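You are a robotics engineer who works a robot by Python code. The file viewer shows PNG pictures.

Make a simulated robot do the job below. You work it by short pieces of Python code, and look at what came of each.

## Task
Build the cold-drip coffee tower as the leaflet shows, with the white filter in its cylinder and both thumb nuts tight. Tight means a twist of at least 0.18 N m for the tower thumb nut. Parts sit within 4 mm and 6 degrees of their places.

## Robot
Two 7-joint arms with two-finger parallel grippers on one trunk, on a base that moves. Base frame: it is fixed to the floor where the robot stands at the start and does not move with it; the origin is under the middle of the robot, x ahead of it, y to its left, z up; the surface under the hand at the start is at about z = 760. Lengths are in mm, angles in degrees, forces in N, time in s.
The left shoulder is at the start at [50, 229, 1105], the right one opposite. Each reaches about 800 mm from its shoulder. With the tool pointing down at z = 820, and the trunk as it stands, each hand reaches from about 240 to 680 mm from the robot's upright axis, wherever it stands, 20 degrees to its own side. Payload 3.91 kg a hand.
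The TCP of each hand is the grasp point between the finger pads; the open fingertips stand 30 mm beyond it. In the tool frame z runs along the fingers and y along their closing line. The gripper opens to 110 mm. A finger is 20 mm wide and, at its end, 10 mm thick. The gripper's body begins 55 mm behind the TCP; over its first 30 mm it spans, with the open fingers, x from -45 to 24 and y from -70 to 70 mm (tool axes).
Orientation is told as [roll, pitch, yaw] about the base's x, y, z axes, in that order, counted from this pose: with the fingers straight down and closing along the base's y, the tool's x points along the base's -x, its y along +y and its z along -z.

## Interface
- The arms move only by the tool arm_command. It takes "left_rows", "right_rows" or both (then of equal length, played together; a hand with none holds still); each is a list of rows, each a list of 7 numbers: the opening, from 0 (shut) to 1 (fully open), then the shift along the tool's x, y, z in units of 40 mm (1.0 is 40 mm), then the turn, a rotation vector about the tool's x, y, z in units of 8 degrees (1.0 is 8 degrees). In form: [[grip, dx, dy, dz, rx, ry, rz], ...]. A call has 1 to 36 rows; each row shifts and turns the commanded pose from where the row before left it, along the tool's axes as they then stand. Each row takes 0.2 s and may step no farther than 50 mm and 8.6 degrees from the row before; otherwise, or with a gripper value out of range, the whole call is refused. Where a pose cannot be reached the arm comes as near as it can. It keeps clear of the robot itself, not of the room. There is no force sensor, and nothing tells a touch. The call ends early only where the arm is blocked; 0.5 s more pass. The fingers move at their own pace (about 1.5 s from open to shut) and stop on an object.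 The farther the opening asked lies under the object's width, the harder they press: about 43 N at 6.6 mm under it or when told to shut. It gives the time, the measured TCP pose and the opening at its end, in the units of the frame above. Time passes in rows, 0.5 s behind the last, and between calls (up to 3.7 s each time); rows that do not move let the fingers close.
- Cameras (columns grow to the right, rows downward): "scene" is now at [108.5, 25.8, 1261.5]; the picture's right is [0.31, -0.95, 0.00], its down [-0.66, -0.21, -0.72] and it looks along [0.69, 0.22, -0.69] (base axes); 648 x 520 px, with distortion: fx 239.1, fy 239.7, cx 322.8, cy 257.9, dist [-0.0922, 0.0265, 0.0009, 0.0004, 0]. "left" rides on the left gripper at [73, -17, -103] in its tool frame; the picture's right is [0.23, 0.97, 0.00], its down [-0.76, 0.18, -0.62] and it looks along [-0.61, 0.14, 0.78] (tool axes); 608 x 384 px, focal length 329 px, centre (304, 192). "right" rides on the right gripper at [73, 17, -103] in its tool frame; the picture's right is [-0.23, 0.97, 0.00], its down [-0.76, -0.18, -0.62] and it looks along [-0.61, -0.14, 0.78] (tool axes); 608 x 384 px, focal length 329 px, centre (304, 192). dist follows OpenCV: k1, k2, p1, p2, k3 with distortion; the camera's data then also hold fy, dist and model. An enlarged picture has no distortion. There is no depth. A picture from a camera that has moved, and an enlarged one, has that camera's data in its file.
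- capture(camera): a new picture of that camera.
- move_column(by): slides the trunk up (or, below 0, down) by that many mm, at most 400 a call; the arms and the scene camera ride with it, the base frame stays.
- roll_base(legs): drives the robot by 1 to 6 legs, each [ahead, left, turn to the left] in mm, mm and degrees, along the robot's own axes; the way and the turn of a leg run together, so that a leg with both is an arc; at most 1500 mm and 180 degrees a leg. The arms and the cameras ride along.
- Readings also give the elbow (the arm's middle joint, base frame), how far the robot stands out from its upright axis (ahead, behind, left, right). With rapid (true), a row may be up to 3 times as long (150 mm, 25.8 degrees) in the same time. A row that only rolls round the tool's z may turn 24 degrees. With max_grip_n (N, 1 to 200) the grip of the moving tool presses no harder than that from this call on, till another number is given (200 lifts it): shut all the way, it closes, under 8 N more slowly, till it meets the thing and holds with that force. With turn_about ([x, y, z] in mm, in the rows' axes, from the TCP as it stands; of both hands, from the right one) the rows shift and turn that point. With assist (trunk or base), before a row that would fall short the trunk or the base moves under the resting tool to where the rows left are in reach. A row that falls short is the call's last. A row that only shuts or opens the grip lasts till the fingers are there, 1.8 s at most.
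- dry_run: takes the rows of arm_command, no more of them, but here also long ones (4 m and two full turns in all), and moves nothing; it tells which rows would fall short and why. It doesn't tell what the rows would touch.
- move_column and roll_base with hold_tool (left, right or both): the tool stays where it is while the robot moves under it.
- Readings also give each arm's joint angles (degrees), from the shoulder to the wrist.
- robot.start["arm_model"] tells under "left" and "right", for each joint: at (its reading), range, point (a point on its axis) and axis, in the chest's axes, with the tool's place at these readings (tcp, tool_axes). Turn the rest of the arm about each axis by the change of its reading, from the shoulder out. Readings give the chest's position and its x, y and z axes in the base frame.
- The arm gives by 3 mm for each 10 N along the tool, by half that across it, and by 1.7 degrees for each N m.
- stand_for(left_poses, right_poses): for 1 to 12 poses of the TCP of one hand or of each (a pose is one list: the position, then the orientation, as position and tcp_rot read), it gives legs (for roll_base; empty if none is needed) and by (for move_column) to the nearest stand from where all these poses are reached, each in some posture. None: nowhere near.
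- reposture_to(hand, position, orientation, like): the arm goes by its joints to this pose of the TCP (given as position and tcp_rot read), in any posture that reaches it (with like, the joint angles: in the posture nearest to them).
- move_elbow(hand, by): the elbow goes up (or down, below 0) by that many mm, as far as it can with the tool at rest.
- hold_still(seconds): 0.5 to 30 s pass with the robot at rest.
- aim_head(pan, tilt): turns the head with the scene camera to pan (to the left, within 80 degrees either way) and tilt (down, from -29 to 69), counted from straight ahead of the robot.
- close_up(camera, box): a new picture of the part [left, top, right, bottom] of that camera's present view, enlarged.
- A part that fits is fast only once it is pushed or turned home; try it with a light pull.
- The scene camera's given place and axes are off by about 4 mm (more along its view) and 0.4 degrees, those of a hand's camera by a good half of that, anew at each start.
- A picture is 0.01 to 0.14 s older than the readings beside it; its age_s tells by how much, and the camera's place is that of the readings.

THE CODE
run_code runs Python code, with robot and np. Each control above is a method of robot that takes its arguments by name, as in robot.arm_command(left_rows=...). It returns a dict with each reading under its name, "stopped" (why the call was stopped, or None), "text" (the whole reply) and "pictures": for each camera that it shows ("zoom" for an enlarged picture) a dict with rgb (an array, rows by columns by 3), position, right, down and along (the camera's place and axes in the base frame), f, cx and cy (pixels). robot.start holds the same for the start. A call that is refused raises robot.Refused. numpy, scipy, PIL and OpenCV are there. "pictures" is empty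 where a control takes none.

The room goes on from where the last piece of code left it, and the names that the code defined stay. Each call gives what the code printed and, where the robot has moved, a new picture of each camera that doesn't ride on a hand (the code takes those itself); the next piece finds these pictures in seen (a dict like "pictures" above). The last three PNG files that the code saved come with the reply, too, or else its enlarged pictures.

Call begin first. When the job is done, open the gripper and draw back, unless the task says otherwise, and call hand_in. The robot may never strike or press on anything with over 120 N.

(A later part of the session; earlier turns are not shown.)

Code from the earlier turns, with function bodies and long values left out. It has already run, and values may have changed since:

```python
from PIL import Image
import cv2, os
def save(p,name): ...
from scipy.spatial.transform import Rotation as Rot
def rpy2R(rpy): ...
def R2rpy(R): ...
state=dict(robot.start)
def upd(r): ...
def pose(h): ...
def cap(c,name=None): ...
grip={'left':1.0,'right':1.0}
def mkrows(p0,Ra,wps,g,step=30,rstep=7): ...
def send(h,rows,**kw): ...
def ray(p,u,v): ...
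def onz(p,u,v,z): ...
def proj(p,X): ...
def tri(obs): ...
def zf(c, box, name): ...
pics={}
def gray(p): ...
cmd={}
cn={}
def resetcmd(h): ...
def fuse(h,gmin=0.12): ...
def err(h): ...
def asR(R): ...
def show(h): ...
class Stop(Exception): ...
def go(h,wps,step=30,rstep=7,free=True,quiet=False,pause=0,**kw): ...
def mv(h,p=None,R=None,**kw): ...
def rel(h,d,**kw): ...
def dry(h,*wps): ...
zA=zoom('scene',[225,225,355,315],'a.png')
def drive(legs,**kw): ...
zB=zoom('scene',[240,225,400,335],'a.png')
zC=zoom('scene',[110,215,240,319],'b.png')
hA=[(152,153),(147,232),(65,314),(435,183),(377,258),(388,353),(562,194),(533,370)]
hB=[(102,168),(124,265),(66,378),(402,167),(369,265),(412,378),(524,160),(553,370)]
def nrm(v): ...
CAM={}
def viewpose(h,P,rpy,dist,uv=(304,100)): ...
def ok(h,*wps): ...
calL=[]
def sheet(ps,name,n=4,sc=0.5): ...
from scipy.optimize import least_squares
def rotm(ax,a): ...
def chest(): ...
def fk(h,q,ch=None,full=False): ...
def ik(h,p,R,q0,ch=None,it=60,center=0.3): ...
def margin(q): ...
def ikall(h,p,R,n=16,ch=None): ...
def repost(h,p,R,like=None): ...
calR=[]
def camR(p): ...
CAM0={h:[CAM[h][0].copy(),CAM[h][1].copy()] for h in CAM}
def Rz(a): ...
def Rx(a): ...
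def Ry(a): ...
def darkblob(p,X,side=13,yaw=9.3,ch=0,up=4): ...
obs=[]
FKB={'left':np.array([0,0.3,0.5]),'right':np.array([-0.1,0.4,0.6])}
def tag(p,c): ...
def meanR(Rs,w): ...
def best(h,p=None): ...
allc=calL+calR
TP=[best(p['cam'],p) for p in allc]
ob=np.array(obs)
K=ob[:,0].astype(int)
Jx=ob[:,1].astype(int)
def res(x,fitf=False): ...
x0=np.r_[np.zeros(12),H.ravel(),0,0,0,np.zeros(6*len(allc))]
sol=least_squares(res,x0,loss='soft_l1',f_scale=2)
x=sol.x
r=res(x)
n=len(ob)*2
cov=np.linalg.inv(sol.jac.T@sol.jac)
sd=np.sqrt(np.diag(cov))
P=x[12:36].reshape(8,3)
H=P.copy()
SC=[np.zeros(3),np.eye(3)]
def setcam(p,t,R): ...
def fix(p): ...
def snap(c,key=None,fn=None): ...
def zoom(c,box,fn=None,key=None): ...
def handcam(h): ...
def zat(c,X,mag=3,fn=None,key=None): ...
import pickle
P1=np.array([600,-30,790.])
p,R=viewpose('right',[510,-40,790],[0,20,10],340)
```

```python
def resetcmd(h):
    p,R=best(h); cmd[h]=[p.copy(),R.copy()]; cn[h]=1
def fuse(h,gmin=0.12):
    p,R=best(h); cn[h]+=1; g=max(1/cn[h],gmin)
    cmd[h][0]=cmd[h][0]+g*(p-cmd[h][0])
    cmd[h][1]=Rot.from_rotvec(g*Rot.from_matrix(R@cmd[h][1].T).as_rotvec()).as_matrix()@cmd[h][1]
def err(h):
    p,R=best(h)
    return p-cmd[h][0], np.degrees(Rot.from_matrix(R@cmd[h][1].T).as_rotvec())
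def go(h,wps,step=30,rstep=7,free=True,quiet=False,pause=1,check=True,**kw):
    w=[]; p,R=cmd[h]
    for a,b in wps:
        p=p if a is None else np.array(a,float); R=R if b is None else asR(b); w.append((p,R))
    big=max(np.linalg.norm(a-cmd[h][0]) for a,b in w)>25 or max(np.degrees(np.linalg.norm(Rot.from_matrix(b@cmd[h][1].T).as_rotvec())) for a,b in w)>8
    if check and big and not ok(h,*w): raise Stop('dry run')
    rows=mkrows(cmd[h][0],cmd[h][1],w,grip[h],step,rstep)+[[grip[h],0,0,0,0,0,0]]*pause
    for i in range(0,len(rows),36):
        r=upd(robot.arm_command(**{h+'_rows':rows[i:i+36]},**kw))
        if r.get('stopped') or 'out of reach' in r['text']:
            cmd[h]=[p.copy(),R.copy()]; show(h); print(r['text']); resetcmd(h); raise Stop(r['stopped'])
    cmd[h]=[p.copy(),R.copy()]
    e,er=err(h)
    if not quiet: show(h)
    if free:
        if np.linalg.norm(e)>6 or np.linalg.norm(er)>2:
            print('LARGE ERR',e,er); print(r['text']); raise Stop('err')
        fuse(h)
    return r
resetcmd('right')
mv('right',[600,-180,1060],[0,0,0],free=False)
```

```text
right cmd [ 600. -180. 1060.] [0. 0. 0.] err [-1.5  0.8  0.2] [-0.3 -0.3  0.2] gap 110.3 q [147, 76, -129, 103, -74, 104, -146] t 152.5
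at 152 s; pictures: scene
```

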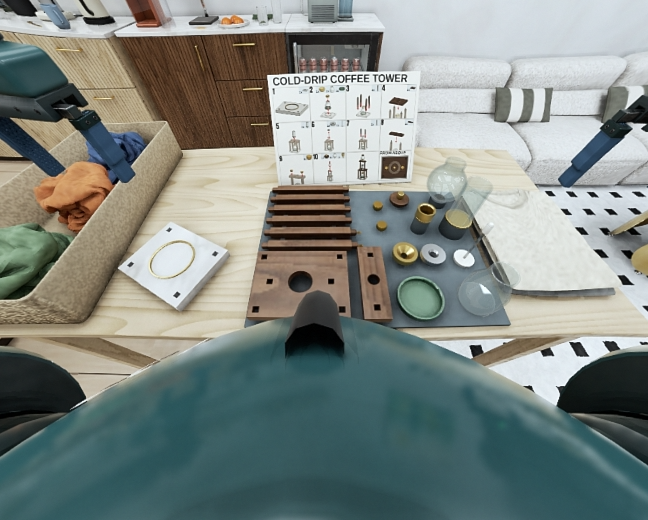

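```python
resetcmd('right')
mv('left',[560,400,1030],[0,0,-80])
W=([590,230,910],[0,-42,-85])
if ok('left',W):
    mv('left',*W,pause=2)
    p=snap('left','sC'); Image.fromarray(p['rgb'][::-1,::-1]).save('b.png')
```

```text
left cmd [ 560.  400. 1030.] [  0.   0. -80.] err [ 1.2 -0.8  1.4] [ 0.1  0.1 -0.1] gap 109.8 q [123, 37, -111, 103, 115, -85, -30] t 155.4
left cmd [590. 230. 910.] [  0. -42. -85.] err [1.2 0.9 1. ] [ 0.2 -0.   0.1] gap 109.8 q [92, 32, -103, 101, 115, -42, -39] t 157.9
at 158 s; pictures: scene, b.png
```

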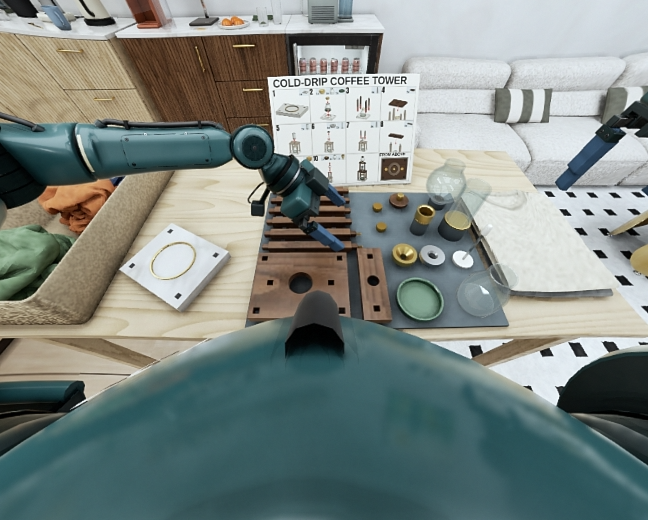

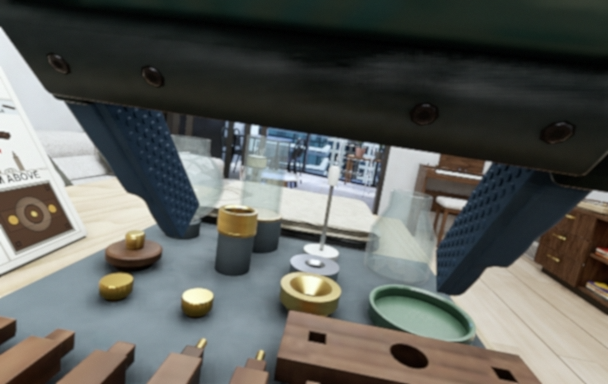

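```python
def flip(p):
    q=dict(p); Hh,W=p['rgb'].shape[:2]
    q['rgb']=np.ascontiguousarray(p['rgb'][::-1,::-1]); q['right']=-p['right']; q['down']=-p['down']; q['cx']=W-p['cx']; q['cy']=Hh-p['cy']; return q
def upright(p): return flip(p) if p['down'][2]>0 else p
def big(p,s=2):
    q=dict(p); q['rgb']=cv2.resize(p['rgb'],None,fx=s,fy=s,interpolation=cv2.INTER_CUBIC)
    for k in('f','cx','cy','fy'):
        if k in q: q[k]=p[k]*s
    return q
def Z(c,X,mag,key,fn=None,s=1):
    p=upright(zat(c,X,mag))
    if s!=1: p=big(p,s)
    pics[key]=p
    if fn: save(p,fn)
    return p
Z('left',[520,-80,810],3,'sC1','a.png',1.5)
Z('left',[640,-30,830],2.2,'sC2','b.png',1.5)
Z('left',[760,40,810],2.6,'sC3','c.png',1.5);
```

```text
at 158 s; pictures: a.png, b.png, c.png
```

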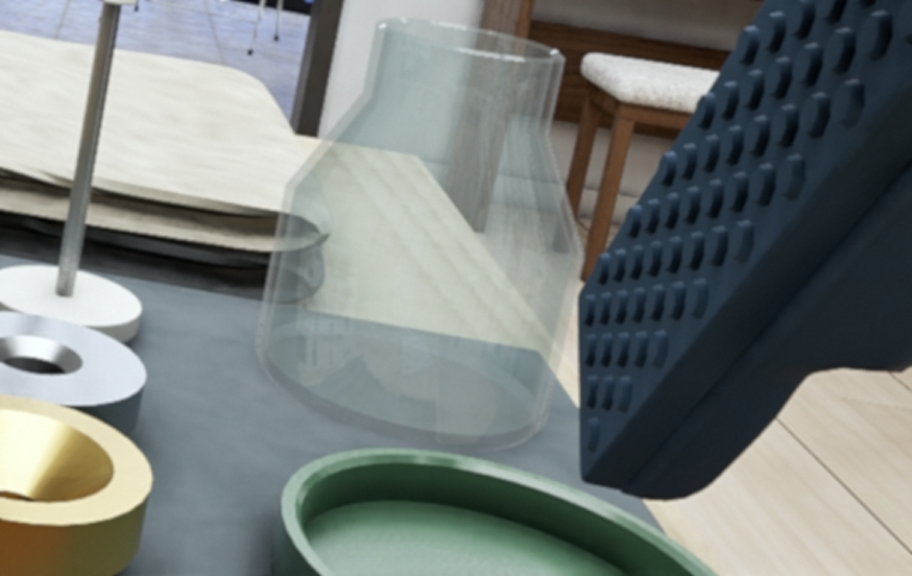

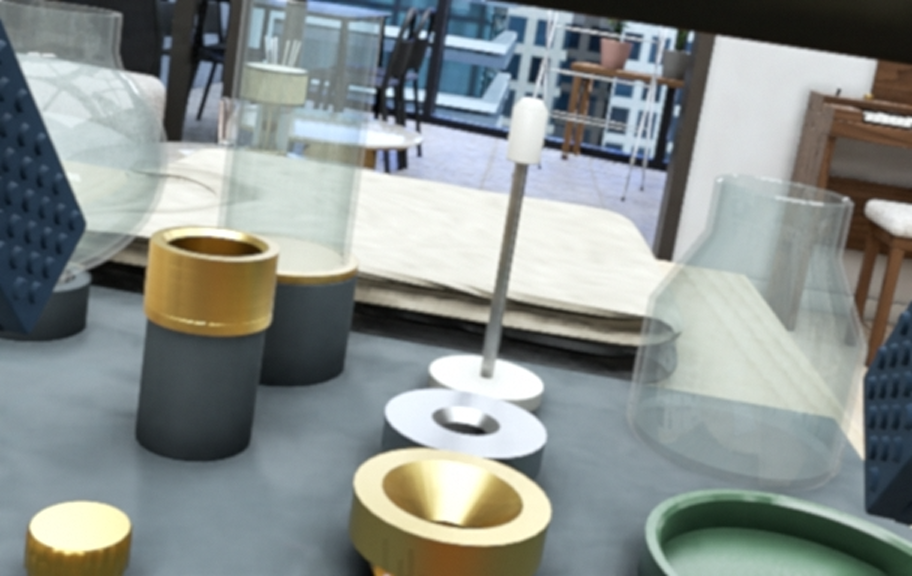

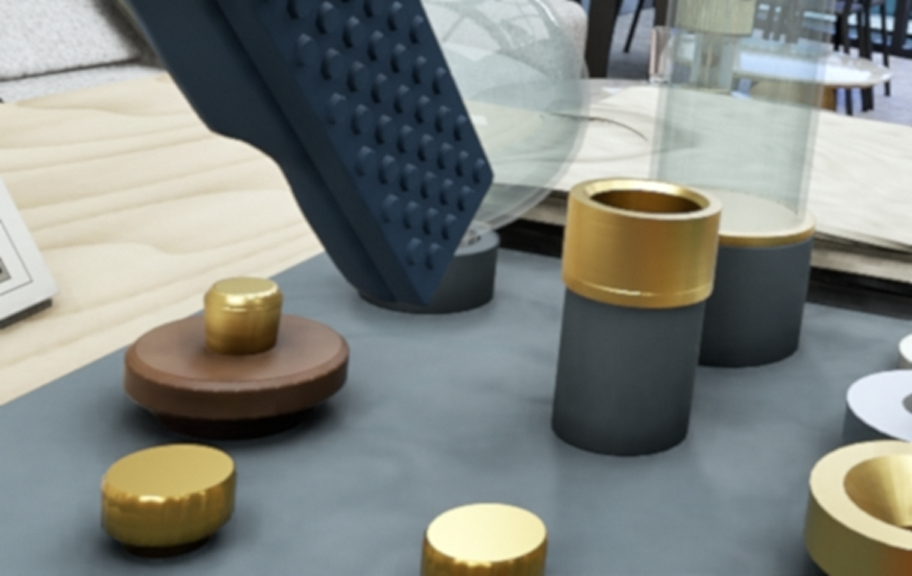

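```python
from scipy.ndimage import map_coordinates, gaussian_filter
def circ(c,r,n=72,R=None,a0=0,a1=360):
    a=np.radians(np.linspace(a0,a1,n,endpoint=(a1-a0)%360!=0)); P=np.c_[np.cos(a),np.sin(a),0*a]*r; T=np.c_[-np.sin(a),np.cos(a),0*a]
    if R is not None: P=P@R.T; T=T@R.T
    return P+np.array(c),T
def seg(a,b,n=12,m=0.08):
    a=np.array(a,float); b=np.array(b,float); s=np.linspace(m,1-m,n)[:,None]
    return a+(b-a)*s,np.tile(nrm(b-a),(n,1))
def cat(l): return np.vstack([a for a,b in l]),np.vstack([b for a,b in l])
def edges(p,P,T,w,thr=3.0):
    if 'sm' not in p or p['sm'][0] is not p['rgb']: p['sm']=(p['rgb'],gaussian_filter(p['rgb'].astype(np.float32),(0.8,0.8,0)))
    im=p['sm'][1]; uv=proj(p,P); t=proj(p,P+T*0.2)-uv; t/=np.linalg.norm(t,axis=1,keepdims=True)+1e-9; n=np.c_[t[:,1],-t[:,0]]
    s=np.arange(-w-1,w+1.01,0.25); prof=0
    for k in(-1.5,0,1.5):
        q=uv[:,None]+n[:,None]*s[None,:,None]+k*t[:,None]
        prof=prof+np.stack([map_coordinates(im[...,c],[q[...,1]-.5,q[...,0]-.5],order=1,mode='nearest') for c in range(3)],-1)/3
    g=np.linalg.norm(prof[:,6:]-prof[:,:-6],axis=-1)/1.5; ss=s[3:-3]
    sc=g*np.exp(-0.5*(ss/(w*0.9))**2)
    i=np.clip(sc.argmax(1),1,len(ss)-2); ar=np.arange(len(i))
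    for _ in range(6): i=np.clip(i+(g[ar,i+1]>g[ar,i]).astype(int)-(g[ar,i-1]>g[ar,i]).astype(int),1,len(ss)-2)
    a,b,c=g[ar,i-1],g[ar,i],g[ar,i+1]
    off=np.clip(0.5*(a-c)/np.minimum(a-2*b+c,-1e-6),-1,1)*0.25
    Hh,W=im.shape[:2]
    good=(b>thr)&(uv[:,0]>3)&(uv[:,0]<W-3)&(uv[:,1]>3)&(uv[:,1]<Hh-3)&(i>1)&(i<len(ss)-2)
    if 'mask' in p: good&=p['mask'][np.clip(uv[:,1].astype(int),0,Hh-1),np.clip(uv[:,0].astype(int),0,W-1)]
    return uv+n*(ss[i]+off)[:,None],n,good
def fit(model,x0,ps,ws=(8,5,3,2),prior=None,thr=3.0,verbose=True):
    x=np.array(x0,float); x00=x.copy()
    pr=np.array(prior if prior is not None else [50]*len(x),float)
    for w in ws:
        E=[edges(p,*model(x,p),w,thr) for p in ps]
        def f(x): return np.r_[np.concatenate([((proj(p,model(x,p)[0])-e)*n).sum(1)[g] for p,(e,n,g) in zip(ps,E)]),0.5*(x-x00)/pr]
        s=least_squares(f,x,loss='cauchy',f_scale=max(0.5,w/5)); x=s.x
    r=f(x)[:-len(x)]
    if verbose: print('fit',x.round(2),'n',[int(g.sum()) for e,n,g in E],'med',np.median(np.abs(r)).round(2),'inl',(np.abs(r)<1).mean().round(2))
    return x
def draw(p,items,col=(255,0,0),im=None,s=1):
    if im is None: im=cv2.resize(p['rgb'],None,fx=s,fy=s,interpolation=cv2.INTER_CUBIC) if s!=1 else p['rgb'].copy()
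    for P in items:
        if isinstance(P,tuple): P=P[0]
        P=np.atleast_2d(P)
        for u,v in proj(p,P)*s:
            if abs(u)<1e4 and abs(v)<1e4: cv2.circle(im,(int((u-.5)*16),int((v-.5)*16)),16,col,-1,cv2.LINE_AA,4)
    return im
def sv(im,fn): Image.fromarray(im).save(fn)
def c3(p,pts,z):
    X=np.array([onz(p,u,v,z) for u,v in pts]); A=np.c_[2*X[:,:2],np.ones(len(X))]; s=np.linalg.lstsq(A,(X[:,:2]**2).sum(1),rcond=None)[0]
    return np.array([s[0],s[1],z,np.sqrt(s[2]+s[0]**2+s[1]**2)])
cm=lambda x,p: circ(x[:3],x[3])
P_=pics
print('funnel',tri([(P_['sA1'],506,226),(P_['sC2'],451,496)]))
print('disc',tri([(P_['sA1'],365,252),(P_['sC2'],465,422)]))
print('valve',tri([(P_['sA2'],351,276),(P_['sC2'],213,244),(P_['sC3'],644,199)]))
print('nut2',tri([(P_['sA2'],531,206),(P_['sC2'],78,526),(P_['sC3'],485,531)]))
print('filter base',tri([(P_['sA1'],218,270),(P_['sC2'],487,374)]))
print('filter top',tri([(P_['sA1'],142,321),(P_['sC2'],531,99)]))
print('carafe top',tri([(P_['sB1'],124,263),(P_['sC1'],470,40)]))
print('cyl collar',tri([(P_['sA2'],179,275),(P_['sC3'],735,212)]))
print('coaster',tri([(P_['sB1'],434,180),(flip(P_['sC']),422,312)]))
print('mat corner',tri([(P_['sB1'],58,144),(seen['scene'],510,325)]))
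```

```text
funnel (array([613.93,  57.19, 793.7 ]), [0.43, 0.43])
disc (array([624.97, -12.18, 788.12]), [0.5, 0.5])
valve (array([717.47,  13.01, 839.53]), [1.17, 0.64, 0.53])
nut2 (array([701.74, 111.22, 785.32]), [0.59, 0.36, 0.33])
filter base (array([632.75, -92.1 , 778.6 ]), [0.1, 0.1])
filter top (array([633.02, -91.25, 898.28]), [0.51, 0.51])
carafe top (array([ 528.13, -103.45,  878.5 ]), [0.28, 0.28])
cyl collar (array([724.37, -76.74, 816.46]), [1.44, 1.44])
coaster (array([506.03,  25.08, 782.05]), [0.11, 0.11])
mat corner (array([ 478.58, -173.35,  768.58]), [2.76, 2.76])
at 158 s; pictures: none, as the robot has not moved
```

```python
O={}
sCu=big(flip(P_['sC']),2)
O['funnel']=fit(cm,c3(P_['sA1'],[(445,226),(567,226),(506,165),(506,288)],793.7),[P_['sA1'],P_['sC2']])
O['disc']=fit(cm,c3(P_['sA1'],[(308,252),(422,252),(365,195),(365,310)],788),[P_['sA1'],P_['sA2'],P_['sC2']])
O['coaster']=fit(cm,c3(P_['sB1'],[(331,180),(537,180),(438,74),(432,286)],782),[P_['sB1'],P_['sC1']],ws=(4,3,2))
O['carafe']=fit(cm,c3(P_['sB1'],[(58,263),(191,263),(124,194),(124,333)],878.5),[P_['sB1'],P_['sC1']],ws=(4,3,2),thr=1.5)
O['filtb']=fit(cm,c3(P_['sA1'],[(173,270),(264,270),(218,224),(218,317)],778.6),[P_['sA1'],P_['sC2']],ws=(4,3,2))
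O['valve']=fit(cm,c3(P_['sA2'],[(305,276),(397,276),(351,235)],839.5),[P_['sA2'],P_['sC2'],P_['sC3']],ws=(4,3,2))
O['nut2']=fit(cm,c3(P_['sA2'],[(506,206),(556,206),(531,183),(531,229)],785.3),[P_['sA2'],P_['sC2'],P_['sC3']],ws=(4,3,2))
O['collar']=fit(cm,c3(P_['sA2'],[(117,275),(240,275),(179,218)],816.5),[P_['sA2'],P_['sC3']],ws=(4,3,2))
it=[cm(v,None) for v in O.values()]
c=O['carafe']; it2=[circ([c[0],c[1],z],r) for z,r in[(770,41),(825,41),(858,26)]]
im=draw(P_['sC1'],it); im=draw(P_['sC1'],it2,(0,0,255),im); sv(im,'a.png')
im=draw(P_['sB1'],it,s=1.5); im=draw(P_['sB1'],it2,(0,0,255),im,1.5); sv(im,'b.png')
sv(draw(P_['sC2'],it),'c.png')
```

```text
fit [614.31  56.62 794.51  29.24] n [72, 72] med 0.21 inl 0.94
fit [625.45 -12.49 788.39  29.21] n [72, 72, 70] med 0.11 inl 0.95
fit [508.55  24.25 782.93  50.32] n [72, 20] med 0.08 inl 0.95
fit [ 528.96 -104.18  878.16   27.01] n [66, 50] med 0.21 inl 0.83
fit [633.12 -92.35 777.46  24.96] n [72, 70] med 0.15 inl 0.96
fit [717.66  12.39 840.16  22.09] n [59, 65, 66] med 0.39 inl 0.81
fit [701.54 111.   785.46  12.69] n [72, 66, 67] med 0.32 inl 0.97
fit [726.91 -77.38 816.34  33.24] n [72, 42] med 0.23 inl 0.86
at 158 s; pictures: a.png, b.png, c.png
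```

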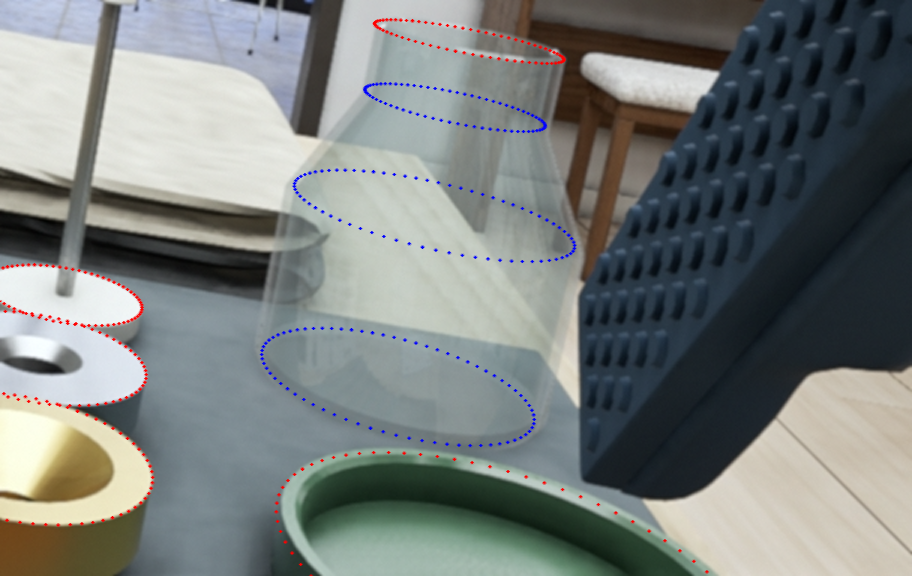

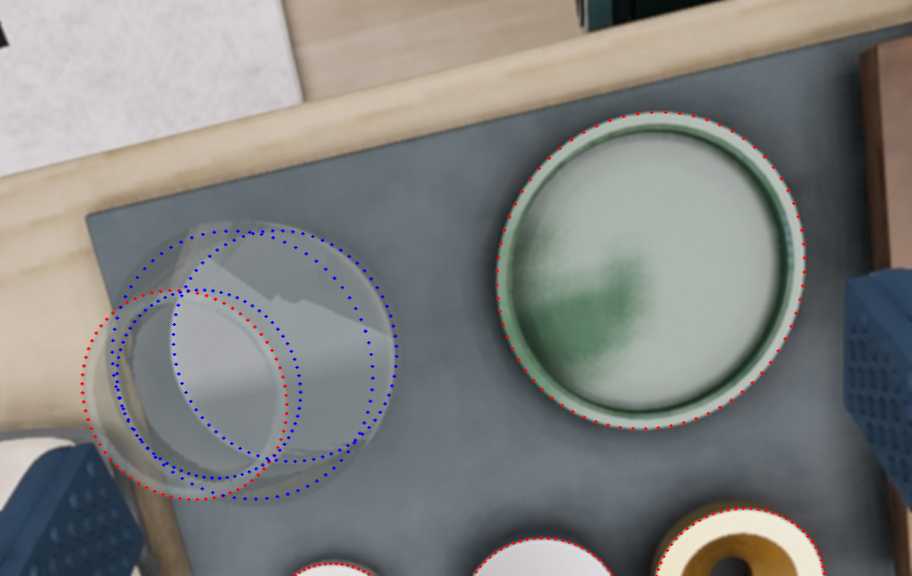

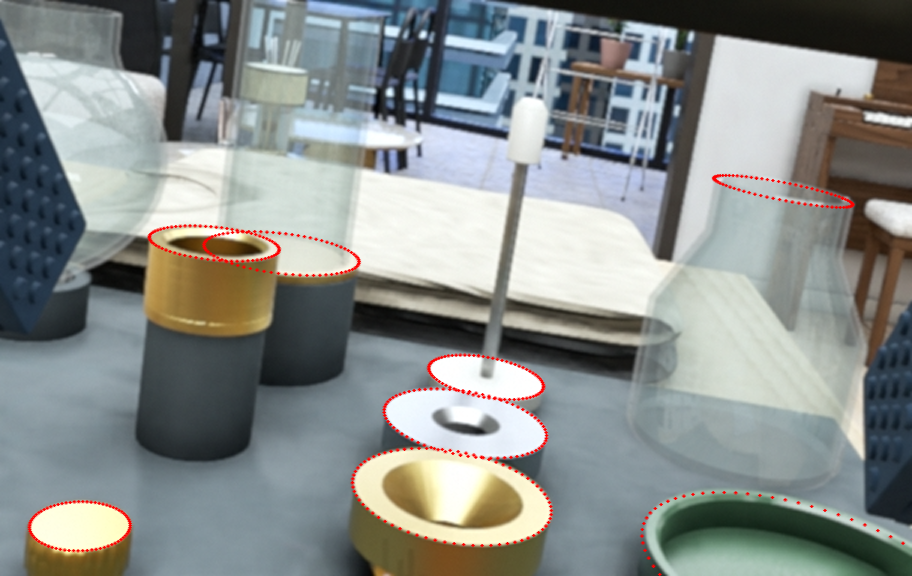

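```python
mv('left',[600,300,980],[0,-10,-80])
p,R=viewpose('left',[660,310,790],[0,15,-80],330); mv('left',p,R,pause=2)
snap('left','pA'); Z('left',[670,310,790],1.5,'pA1','a.png',1.5)
p,R=viewpose('left',[680,310,790],[0,10,0],330); mv('left',p,R,pause=2)
snap('left','pB'); Z('left',[690,310,790],1.5,'pB1','b.png',1.5)
mv('left',[560,500,1030],[0,10,-20])
p,R=viewpose('left',[509,604,785],[0,20,-20],340); mv('left',p,R,pause=2)
snap('left','bA'); Z('left',[509,604,785],1.8,'bA1','c.png',1.5)
p,R=viewpose('left',[509,604,785],[0,0,60],340); mv('left',p,R,pause=2)
snap('left','bB'); Z('left',[509,604,785],1.8,'bB1',None,1.5);
```

```text
left cmd [600. 300. 980.] [  0. -10. -80.] err [-0.3 -2.5 -0.3] [-0.2 -0.1  0.2] gap 109.8 q [114, 25, -110, 96, 115, -70, -25] t 160.0
left cmd [ 646.   306.1 1001.3] [  0.  15. -80.] err [ 0.  -1.9 -1.4] [-0.  0.  0.] gap 109.8 q [116, 5, -115, 72, 114, -92, -31] t 161.3
left cmd [ 663.   295.6 1000.6] [ 0. 10.  0.] err [-0.7 -1.5 -0.2] [ 0.2  0.  -0.2] gap 109.8 q [115, 4, -121, 60, 133, -88, 36] t 164.3
left cmd [ 560.  500. 1030.] [  0.  10. -20.] err [1.3 0.1 1.6] [-0.  -0.1 -0. ] gap 109.8 q [130, 41, -126, 94, 121, -92, 12] t 167.1
left cmd [ 522.   582.9 1005.3] [  0.  20. -20.] err [1.3 0.8 1.4] [-0.1 -0.3 -0. ] gap 109.8 q [127, 50, -128, 93, 114, -101, 4] t 168.5
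left cmd [493.7 546.9 998.7] [ 0.  0. 60.] err [-0.9  0.  -0.7] [ 0.  -0.1 -0. ] gap 109.8 q [131, 66, -122, 115, 107, -89, 95] t 171.4
at 171 s; pictures: scene, a.png, b.png, c.png
```

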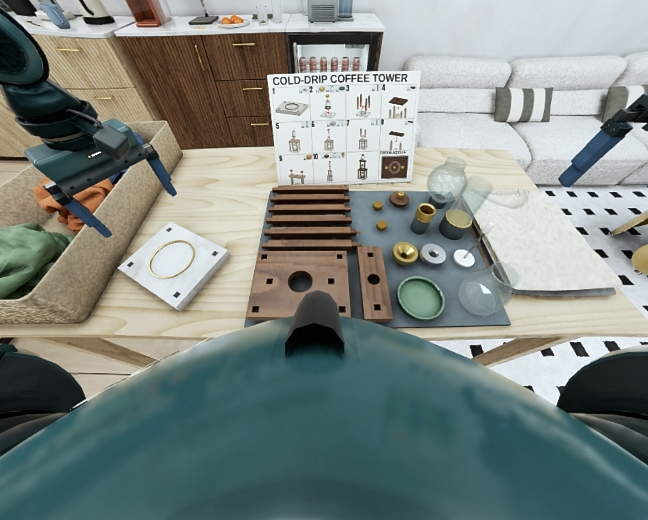

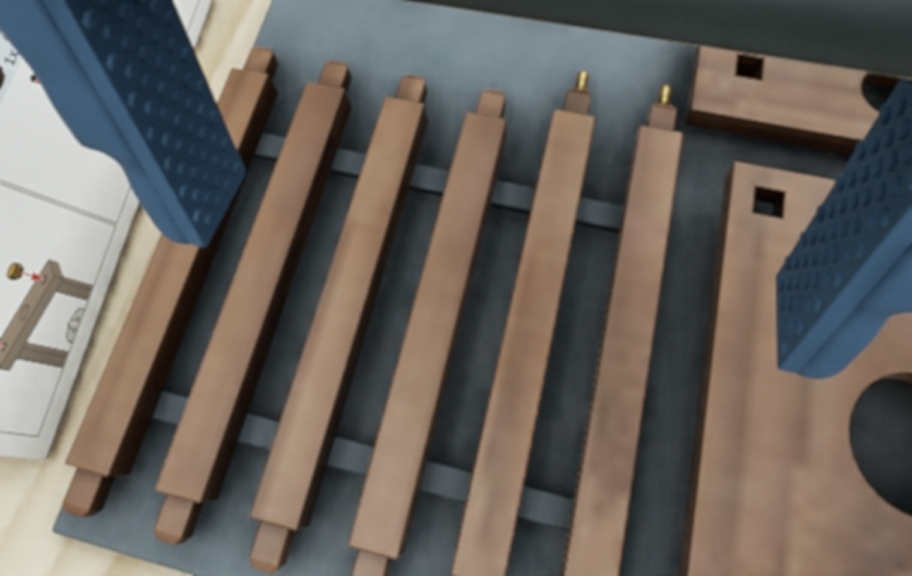

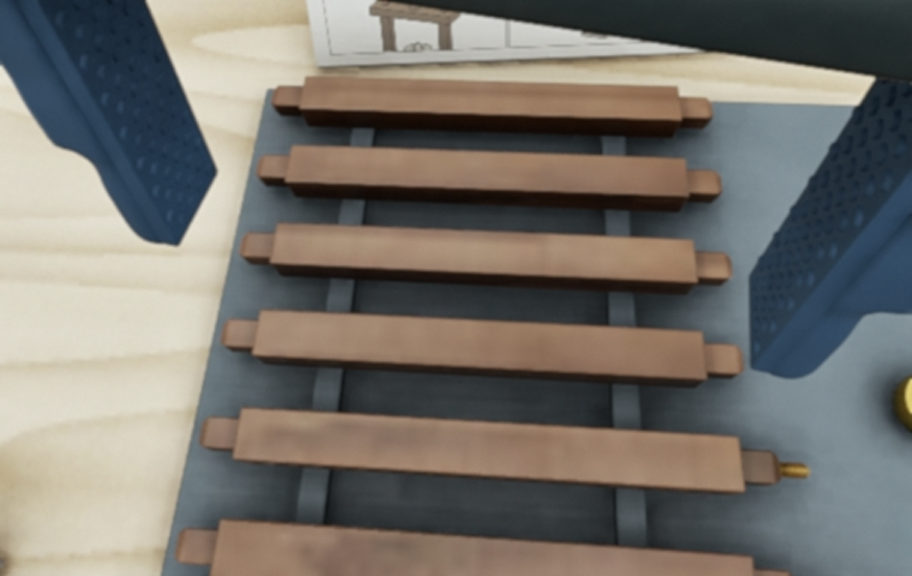

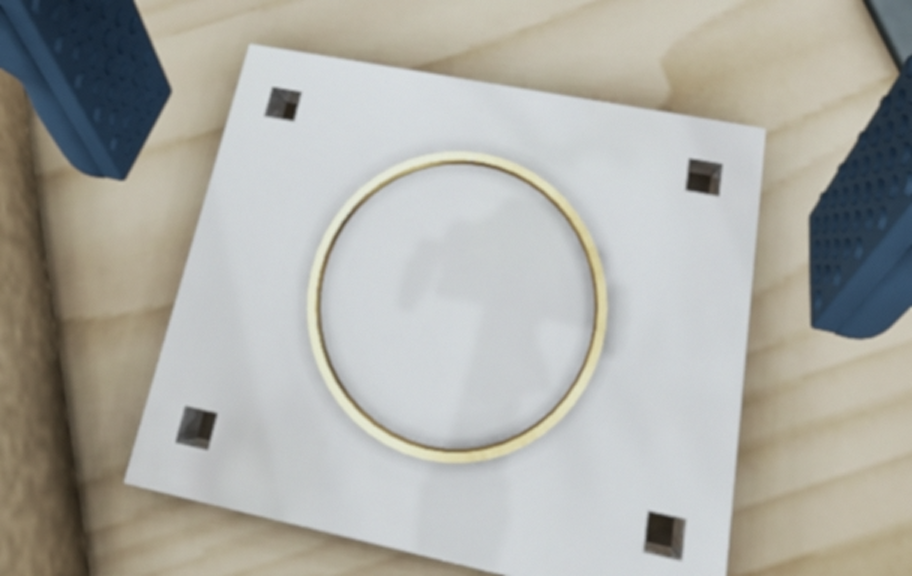

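```python
def rect(c,yaw,a,b,n=10,R=None,m=0.08):
    R=Rz(yaw) if R is None else R
    C=[np.array(c)+R@np.array([i*a/2,j*b/2,0]) for i,j in[(-1,-1),(1,-1),(1,1),(-1,1)]]
    return cat([seg(C[i],C[(i+1)%4],n,m) for i in range(4)])
def holes4(c,yaw): return [np.array(c)+Rz(yaw)@np.array([i*62,j*84,0]) for i,j in[(1,1),(1,-1),(-1,-1),(-1,1)]]
hb=[onz(P_['bA1'],u,v,788) for u,v in[(283,104),(704,177),(665,535),(196,428)]]; print(np.array(hb),np.linalg.norm(hb[0]-hb[1]))
def basem(x,p): return cat([rect(x[:3],x[3],x[4],x[5],16)]+[rect(hh,x[3],x[6],x[6],4,m=0.2) for hh in holes4(x[:3],x[3])])
xb=fit(basem,[*np.mean(hb,0),-18.7,160,208,12.5],[P_['bA1'],P_['bB1']],ws=(14,8,4,2))
ring=fit(lambda x,p:cat([circ([xb[0],xb[1],x[0]],x[1]),circ([xb[0],xb[1],x[0]],x[2])]),[xb[2]+3,55.5,52],[P_['bA1'],P_['bB1']],ws=(3,2))
sv(draw(P_['bB1'],[basem(xb,None),circ([xb[0],xb[1],ring[0]],ring[1]),circ([xb[0],xb[1],ring[0]],ring[2])]),'a.png')
# posts
for a,b in[((469,113),(703,380-0)),]: pass
print(tri([(P_['pA1'],470,113),(P_['pB1'],702,332)]),tri([(P_['pA1'],351,545),(P_['pB1'],259,310)]))
print(tri([(P_['pA1'],555,110),(P_['pB1'],740,437)]))
```

```text
[[598.72 661.69 788.  ]
 [544.61 504.1  788.  ]
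 [428.39 543.91 788.  ]
 [482.4  701.83 788.  ]] 166.61690420298925
fit [513.43 603.1  786.13 -18.96 169.77 209.49  12.27] n [121, 97] med 0.37 inl 0.87
fit [790.55  54.76  51.64] n [144, 130] med 0.37 inl 0.95
(array([706.47, 208.65, 798.62]), [0.54, 0.54]) (array([676.41, 393.51, 801.55]), [0.05, 0.05])
(array([669.82, 189.9 , 792.34]), [0.15, 0.15])
at 171 s; pictures: a.png
```

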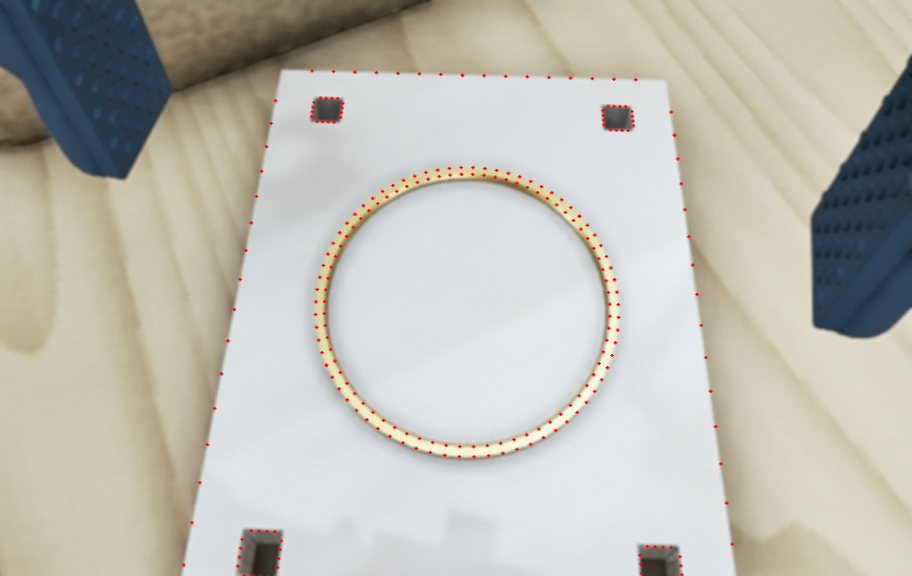

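```python
pm=lambda x,p: rect(x[:3],x[3],x[4],x[5],14)
cor={3:[(259,310),(702,332),(704,362),(253,343)],2:[(276,224),(694,239),(697,270),(271,256)],1:[(291,145),(686,159),(689,190),(286,176)],0:[(305,76),(679,87),(681,116),(300,106)],4:[(241,409),(740,437),(744,488),(233,460)]}
PO={}
for k,c in cor.items():
    X=np.array([onz(P_['pB1'],u,v,799) for u,v in c]); print(k,X.mean(0),np.linalg.norm(X[0]-X[1]),np.linalg.norm(X[1]-X[2]))
    PO[k]=fit(pm,[*X.mean(0),9.1,20,np.linalg.norm(X[0]-X[1])],[P_['pA1'],P_['pB1']],ws=(8,5,3,2),prior=[50,50,50,5,.5,50])
sv(draw(P_['pA1'],[pm(v,None) for v in PO.values()]),'a.png'); sv(draw(P_['pB1'],[pm(v,None) for v in PO.values()]),'b.png')
```

```text
3 [685.4  300.53 799.  ] 188.2628893738972 12.291298344989585
fit [683.68 299.78 794.9    9.19  19.76 189.54] n [56, 56] med 0.38 inl 0.97
2 [724.89 306.29 799.  ] 188.47806460673536 14.319189819188885
fit [724.19 306.14 795.24   9.14  19.8  189.45] n [56, 56] med 0.33 inl 0.98
1 [764.29 312.66 799.  ] 188.45103571292927 16.013955164408724
fit [764.67 312.75 795.53   9.1   20.05 189.36] n [56, 55] med 0.31 inl 0.99
0 [803.55 318.82 799.  ] 188.05802916737974 16.704884523543335
fit [805.39 319.19 794.8    9.02  19.84 189.81] n [49, 55] med 0.34 inl 0.97
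4 [643.46 288.18 799.  ] 198.5046129055491 18.108960429936165
fit [643.84 288.34 795.18   9.16  19.67 199.92] n [42, 56] med 0.32 inl 1.0
at 171 s; pictures: a.png, b.png
```

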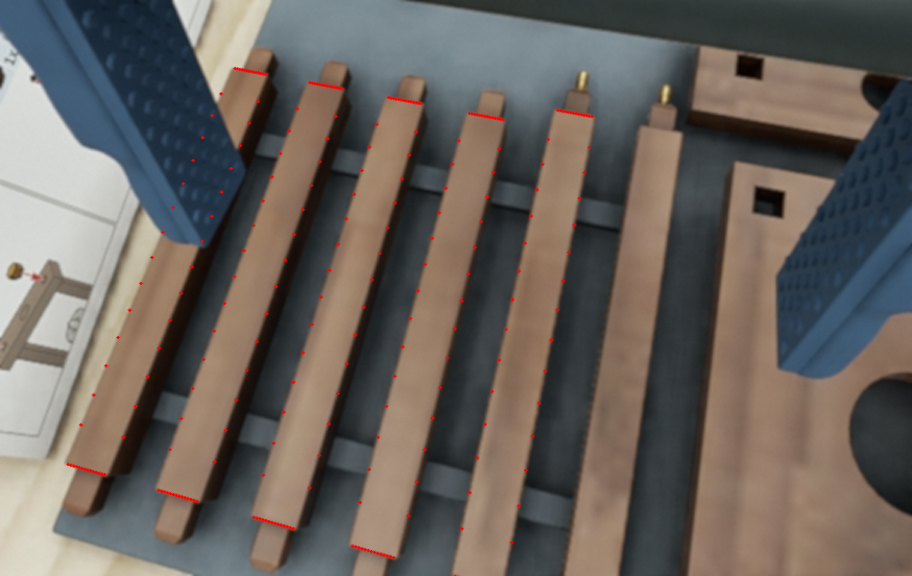

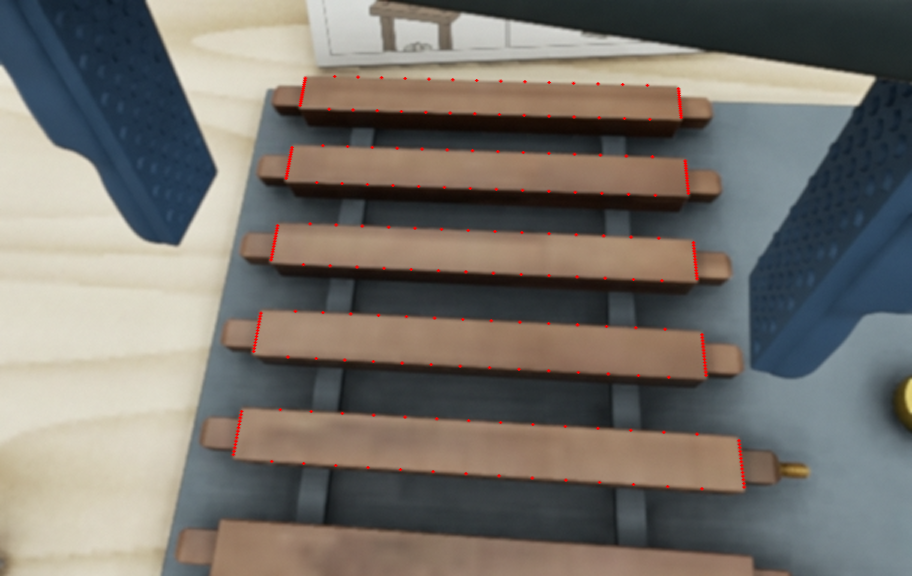

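```python
BASE=xb[:4].copy()
HB=holes4(BASE[:3],BASE[3])
ob2=[]
for p in (zA,zB,zC): p['raw']=(np.array(p['position']),camR(p)); p['cam']='scene'
for a,b,X in zip(hA,hB,H): ob2+= [(zA,X,a),(zB,X,b)]
for uv,X in zip([(308,88),(531,200),(347,390),(113,249)],HB): ob2.append((zC,X,uv))
def f(x):
    SC[0]=x[:3]; SC[1]=Rot.from_rotvec(np.radians(x[3:])).as_matrix()
    return np.r_[np.concatenate([proj(fix(p),X)-np.array(uv) for p,X,uv in ob2]),x[:3]/4,x[3:]/.4]
s=least_squares(f,np.zeros(6)); print(s.x,f(s.x).round(1))
mv('left',[560,480,1030],[0,0,0])
p,R=viewpose('left',[672,395,790],[0,20,0],220); mv('left',p,R,pause=2)
Z('left',[668,400,790],4,'ten1','a.png',1.5)
p,R=viewpose('left',[670,200,790],[0,20,0],220); mv('left',p,R,pause=2)
Z('left',[680,190,790],4,'ten2','b.png',1.5);
```

```text
[ 2.67 -5.2   3.75 -0.31 -0.19  0.25] [ 0.5  0.3  0.1 -0.1 -0.   0.2  0.1  0.4 -0.  -0.1  0.6 -0.5  0.6 -0.3  0.1  0.2 -0.5 -0.  -0.7 -0.   0.1  0.3 -0.  -0.9  0.   0.4 -0.1  0.   0.3
  0.7 -0.4 -0.4 -0.3 -0.6  0.7 -0.2 -0.5  0.2 -0.3  0.3  0.7 -1.3  0.9 -0.8 -0.5  0.6]
left cmd [ 560.  480. 1030.] [0. 0. 0.] err [-0.2 -0.5 -0.4] [ 0.2  0.2 -0.2] gap 109.8 q [123, 48, -112, 102, 112, -89, 40] t 173.7
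left cmd [696.1 390.6 890.9] [ 0. 20.  0.] err [-0.7 -1.   0.9] [ 0.   0.1 -0.2] gap 109.8 q [93, 4, -113, 34, 117, -99, 18] t 175.9
left hand would fall short: row 2 (row 2: the arm is stretched; short by 69.0 mm and 0.0 degrees; no clear posture reaches the last pose from here; it does with the base 100.0 mm ahead and 0.0 to the left; it does with the tool turned by [0.0, -30.0, 0.0] degrees about the base axes; with assist the robot looks for a place from which the rows are in reach)
Traceback (most recent call last):
  File "code35", line 15, in <module>
    p,R=viewpose('left',[670,200,790],[0,20,0],220); mv('left',p,R,pause=2)
                                                     ~~^^^^^^^^^^^^^^^^^^^^
  File "code13", line 35, in mv
    def mv(h,p=None,R=None,**kw): return go(h,[(p,R)],**kw)
                                         ~~^^^^^^^^^^^^^^^^
  File "code27", line 16, in go
    if check and big and not ok(h,*w): raise Stop('dry run')
                                       ^^^^^^^^^^^^^^^^^^^^^
Stop: dry run
at 176 s; pictures: scene, a.png
```

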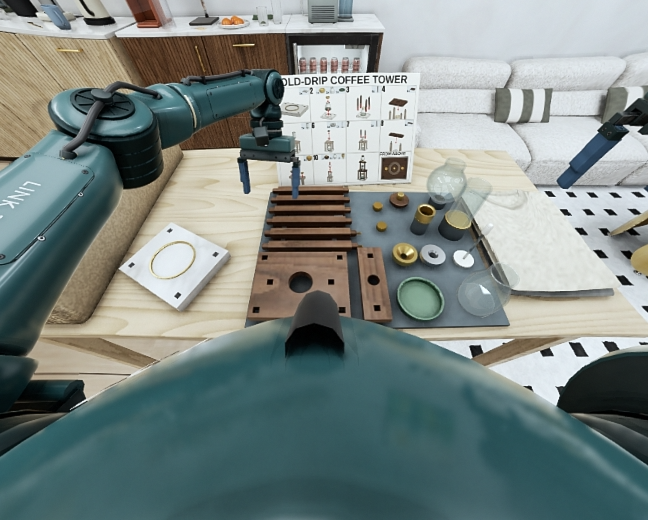

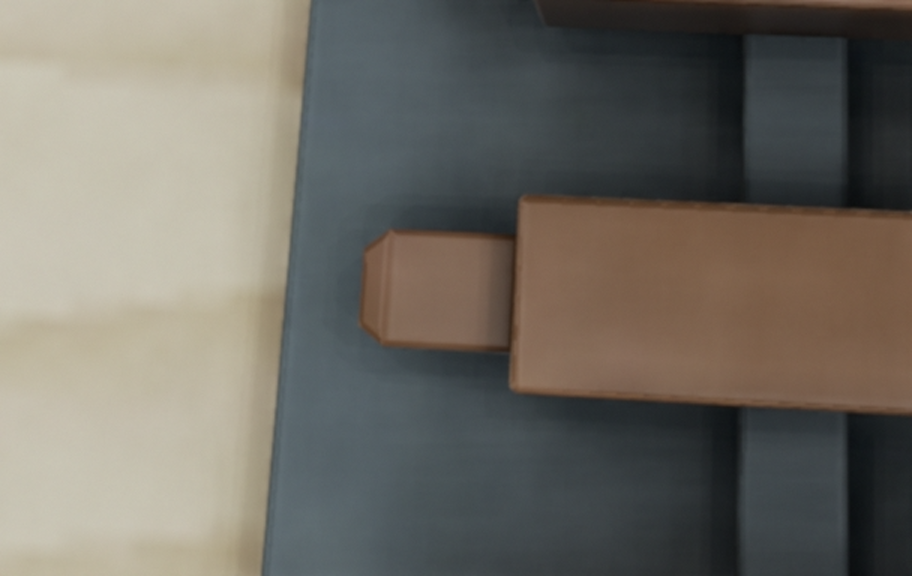

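```python
print([np.linalg.norm(onz(P_['pB1'],*a,789)[:2]-PO[3][:2])-95 for a in[(222,333),(744,360)]],[np.linalg.norm(onz(P_['pB1'],*a,z)[:2]-PO[4][:2])-100 for a,z in[((201,432),789),((779,467),789),((809,471),786)]])
mv('left',[520,560,1060],[0,0,-30])
TY=9.08
def uv2(u,v,z=0): return Rz(TY)@np.array([u,v,z],float)
def touv(X): return Rz(-TY)@np.array(X,float)
def stand(u,v,hd=TY,**kw):
    c=np.array(state['chest position']); a=np.array(state['chest axes'][0]); h0=np.degrees(np.arctan2(a[1],a[0]))
    d=Rz(-h0)@(uv2(u,v)-np.array([c[0],c[1],0]))
    legs=[[float(d[0]),float(d[1]),0.]]
    if abs(hd-h0)>1.0: legs.append([0.,0.,float(hd-h0)])
    r=drive(legs,**kw); print('stand uv',touv(state['chest position'])); 
    upd(robot.hold_still(seconds=0.6))
    for h in('left','right'): resetcmd(h)
    return r
stand(185,340)
def setgrip(h,mm,maxn=None,extra=1):
    grip[h]=float(np.clip(mm/110,0,1)); kw={} if maxn is None else dict(max_grip_n=maxn)
    r=upd(robot.arm_command(**{h+'_rows':[[grip[h],0,0,0,0,0,0]]*(1+extra)},**kw)); show(h); return r
c=O['coaster']
mv('right',[c[0]+10,c[1],1020],[0,0,-81])
mv('right',[c[0],c[1],880],[0,0,-81],pause=2)
p=snap('right','c1'); pb=big(p,2)
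xc=fit(cm,c,[pb],prior=[10,10,.3,.1]); sv(draw(pb,[cm(xc,None)]),'a.png')
```

```text
[np.float64(17.455396131785506), np.float64(17.687940905328887)] [np.float64(17.45662600693491), np.float64(16.13934982959769), np.float64(28.607573859024853)]
left cmd [ 520.  560. 1060.] [  0.   0. -30.] err [ 0.8 -0.2  0.4] [-0.1 -0.3 -0.3] gap 109.8 q [127, 62, -109, 103, 109, -99, 0] t 178.3
[125.8, 362.9, 9.2] [128.1, 364.3, 1102.8] [477.0, 295.0, 562.0, 590.0] None
stand uv [ 183.99  339.52 1102.8 ]
right cmd [ 518.5   24.3 1020. ] [  0.   0. -81.] err [ 0.8  0.4 -0.1] [ 0.1  0.2 -0.2] gap 110.3 q [144, 86, -124, 119, -78, 106, -57] t 184.2
right cmd [508.5  24.3 880. ] [  0.   0. -81.] err [-1.5  0.2 -0.5] [ 0.1 -0.1 -0.2] gap 110.3 q [127, 93, -133, 125, -95, 86, -57] t 185.6
fit [508.23  23.26 783.07  50.43] n [63] med 0.13 inl 1.0
at 186 s; pictures: scene, a.png
```

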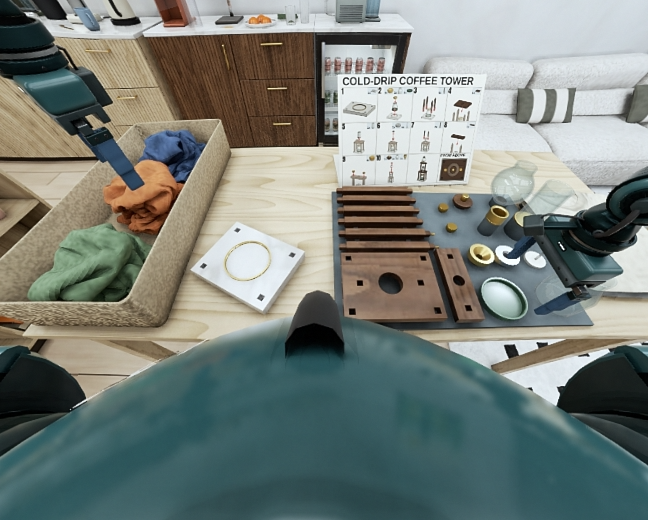

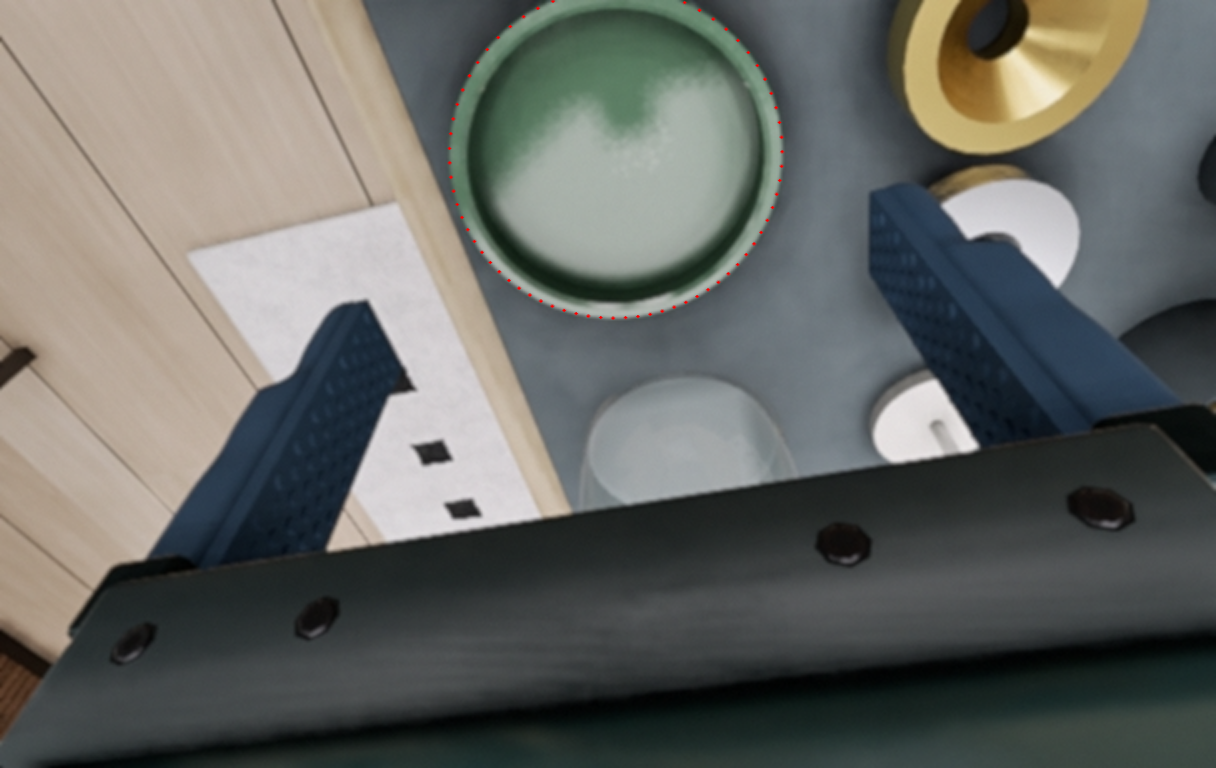

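```python
def fingers(h,p):
    t,R=best(h,p); g=p['gap'][h]/2; it=[]
    for s in(1,-1):
        for a,b in[((-10,g,30),(10,g,30)),((10,g,30),(10,g,-40)),((-10,g,30),(-10,g,-40)),((10,g,30),(10,g+10,30))]:
            it.append(seg(t+R@(np.array(a)*[1,s,1]),t+R@(np.array(b)*[1,s,1]),10,0))
    return it
mv('right',[508.3,23.6,830],step=20)
mv('right',[508.3,23.6,805],step=12,pause=2)
p=snap('right'); pb=big(p,2)
xc=fit(cm,xc,[pb],prior=[10,10,1,.1]); sv(draw(pb,[cm(xc,None)]+fingers('right',pb)),'a.png')
t,R=p['tool']; print(R.T@(xc[:3]-t))
```

```text
right cmd [508.3  23.6 830. ] [  0.1   0.  -81.1] err [-0.7 -0.1 -0.9] [ 0.1 -0.1  0. ] gap 110.3 q [120, 91, -137, 122, -100, 76, -57] t 186.6
right cmd [508.3  23.6 805. ] [  0.1   0.1 -81.1] err [ 0.9 -0.7 -0.5] [ 0.1 -0.1 -0.1] gap 110.3 q [116, 88, -139, 121, -101, 70, -56] t 187.8
fit [507.96  23.52 783.49  50.44] n [72] med 0.18 inl 0.99
[ 0.79 -1.14 21.22]
at 188 s; pictures: scene, a.png
```

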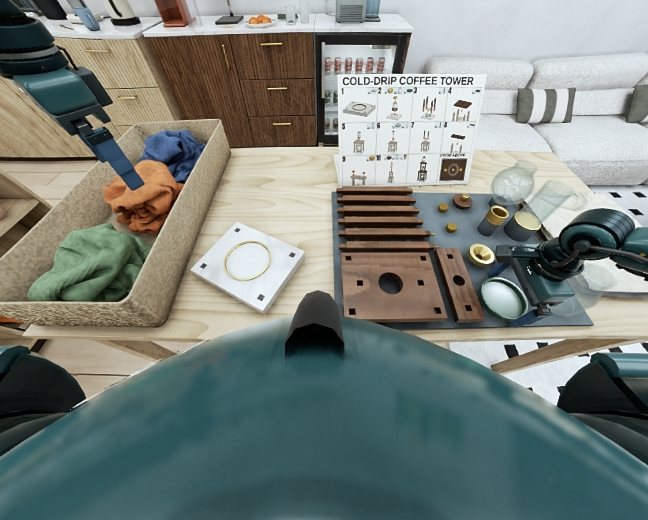

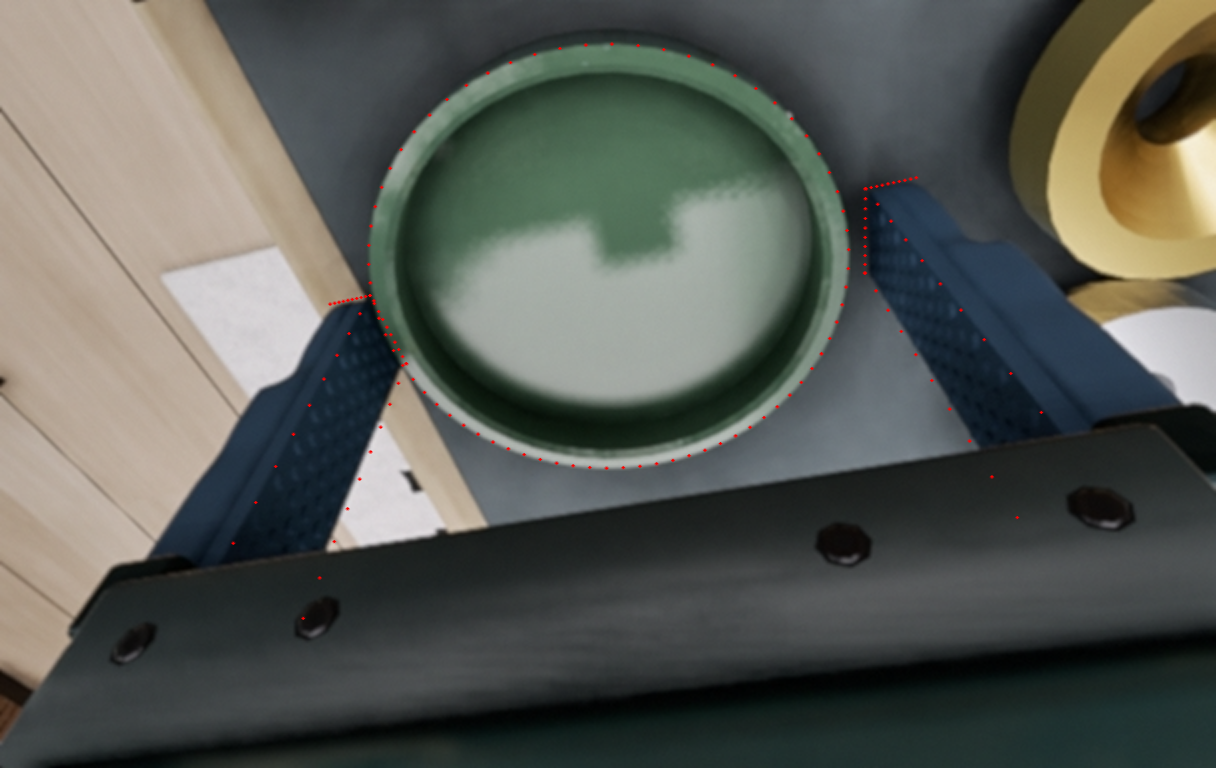

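```python
setgrip('right',0,25)
rel('right',[0,0,40],step=10)
def toolpic(p,h=None):
    # picture with the camera expressed in the tool frame of its hand
    q=dict(p); t,R=p['tool']; setcam(q,R.T@(p['position']-t),R.T@camR(p)); return q
def tiltR(a,b): return Rx(a)@Ry(b)
cm6=lambda x,p: circ(x[:3],x[3],R=tiltR(x[4],x[5]))
p=big(snap('right'),2); q=toolpic(p)
ih=fit(cm6,[0.8,0,21.2,50.44,0,0],[q],prior=[10,10,3,.01,3,3]); sv(draw(q,[cm6(ih,None)]),'a.png')
```

```text
right cmd [508.5  23.5 804.9] [  0.1   0.1 -81.1] err [ 0.9 -0.4 -0.5] [ 0.1 -0.1 -0.1] gap 97.5 q [116, 88, -139, 121, -101, 70, -56] t 189.0
right cmd [508.5  23.5 844.9] [  0.1   0.1 -81.1] err [-0.7 -1.   0.8] [ 0.  -0.1 -0.1] gap 97.5 q [120, 92, -133, 123, -98, 79, -57] t 190.2
fit [ 0.51 -0.17 21.75 50.44  0.04 -0.41] n [67] med 0.25 inl 0.97
at 190 s; pictures: scene, a.png
```

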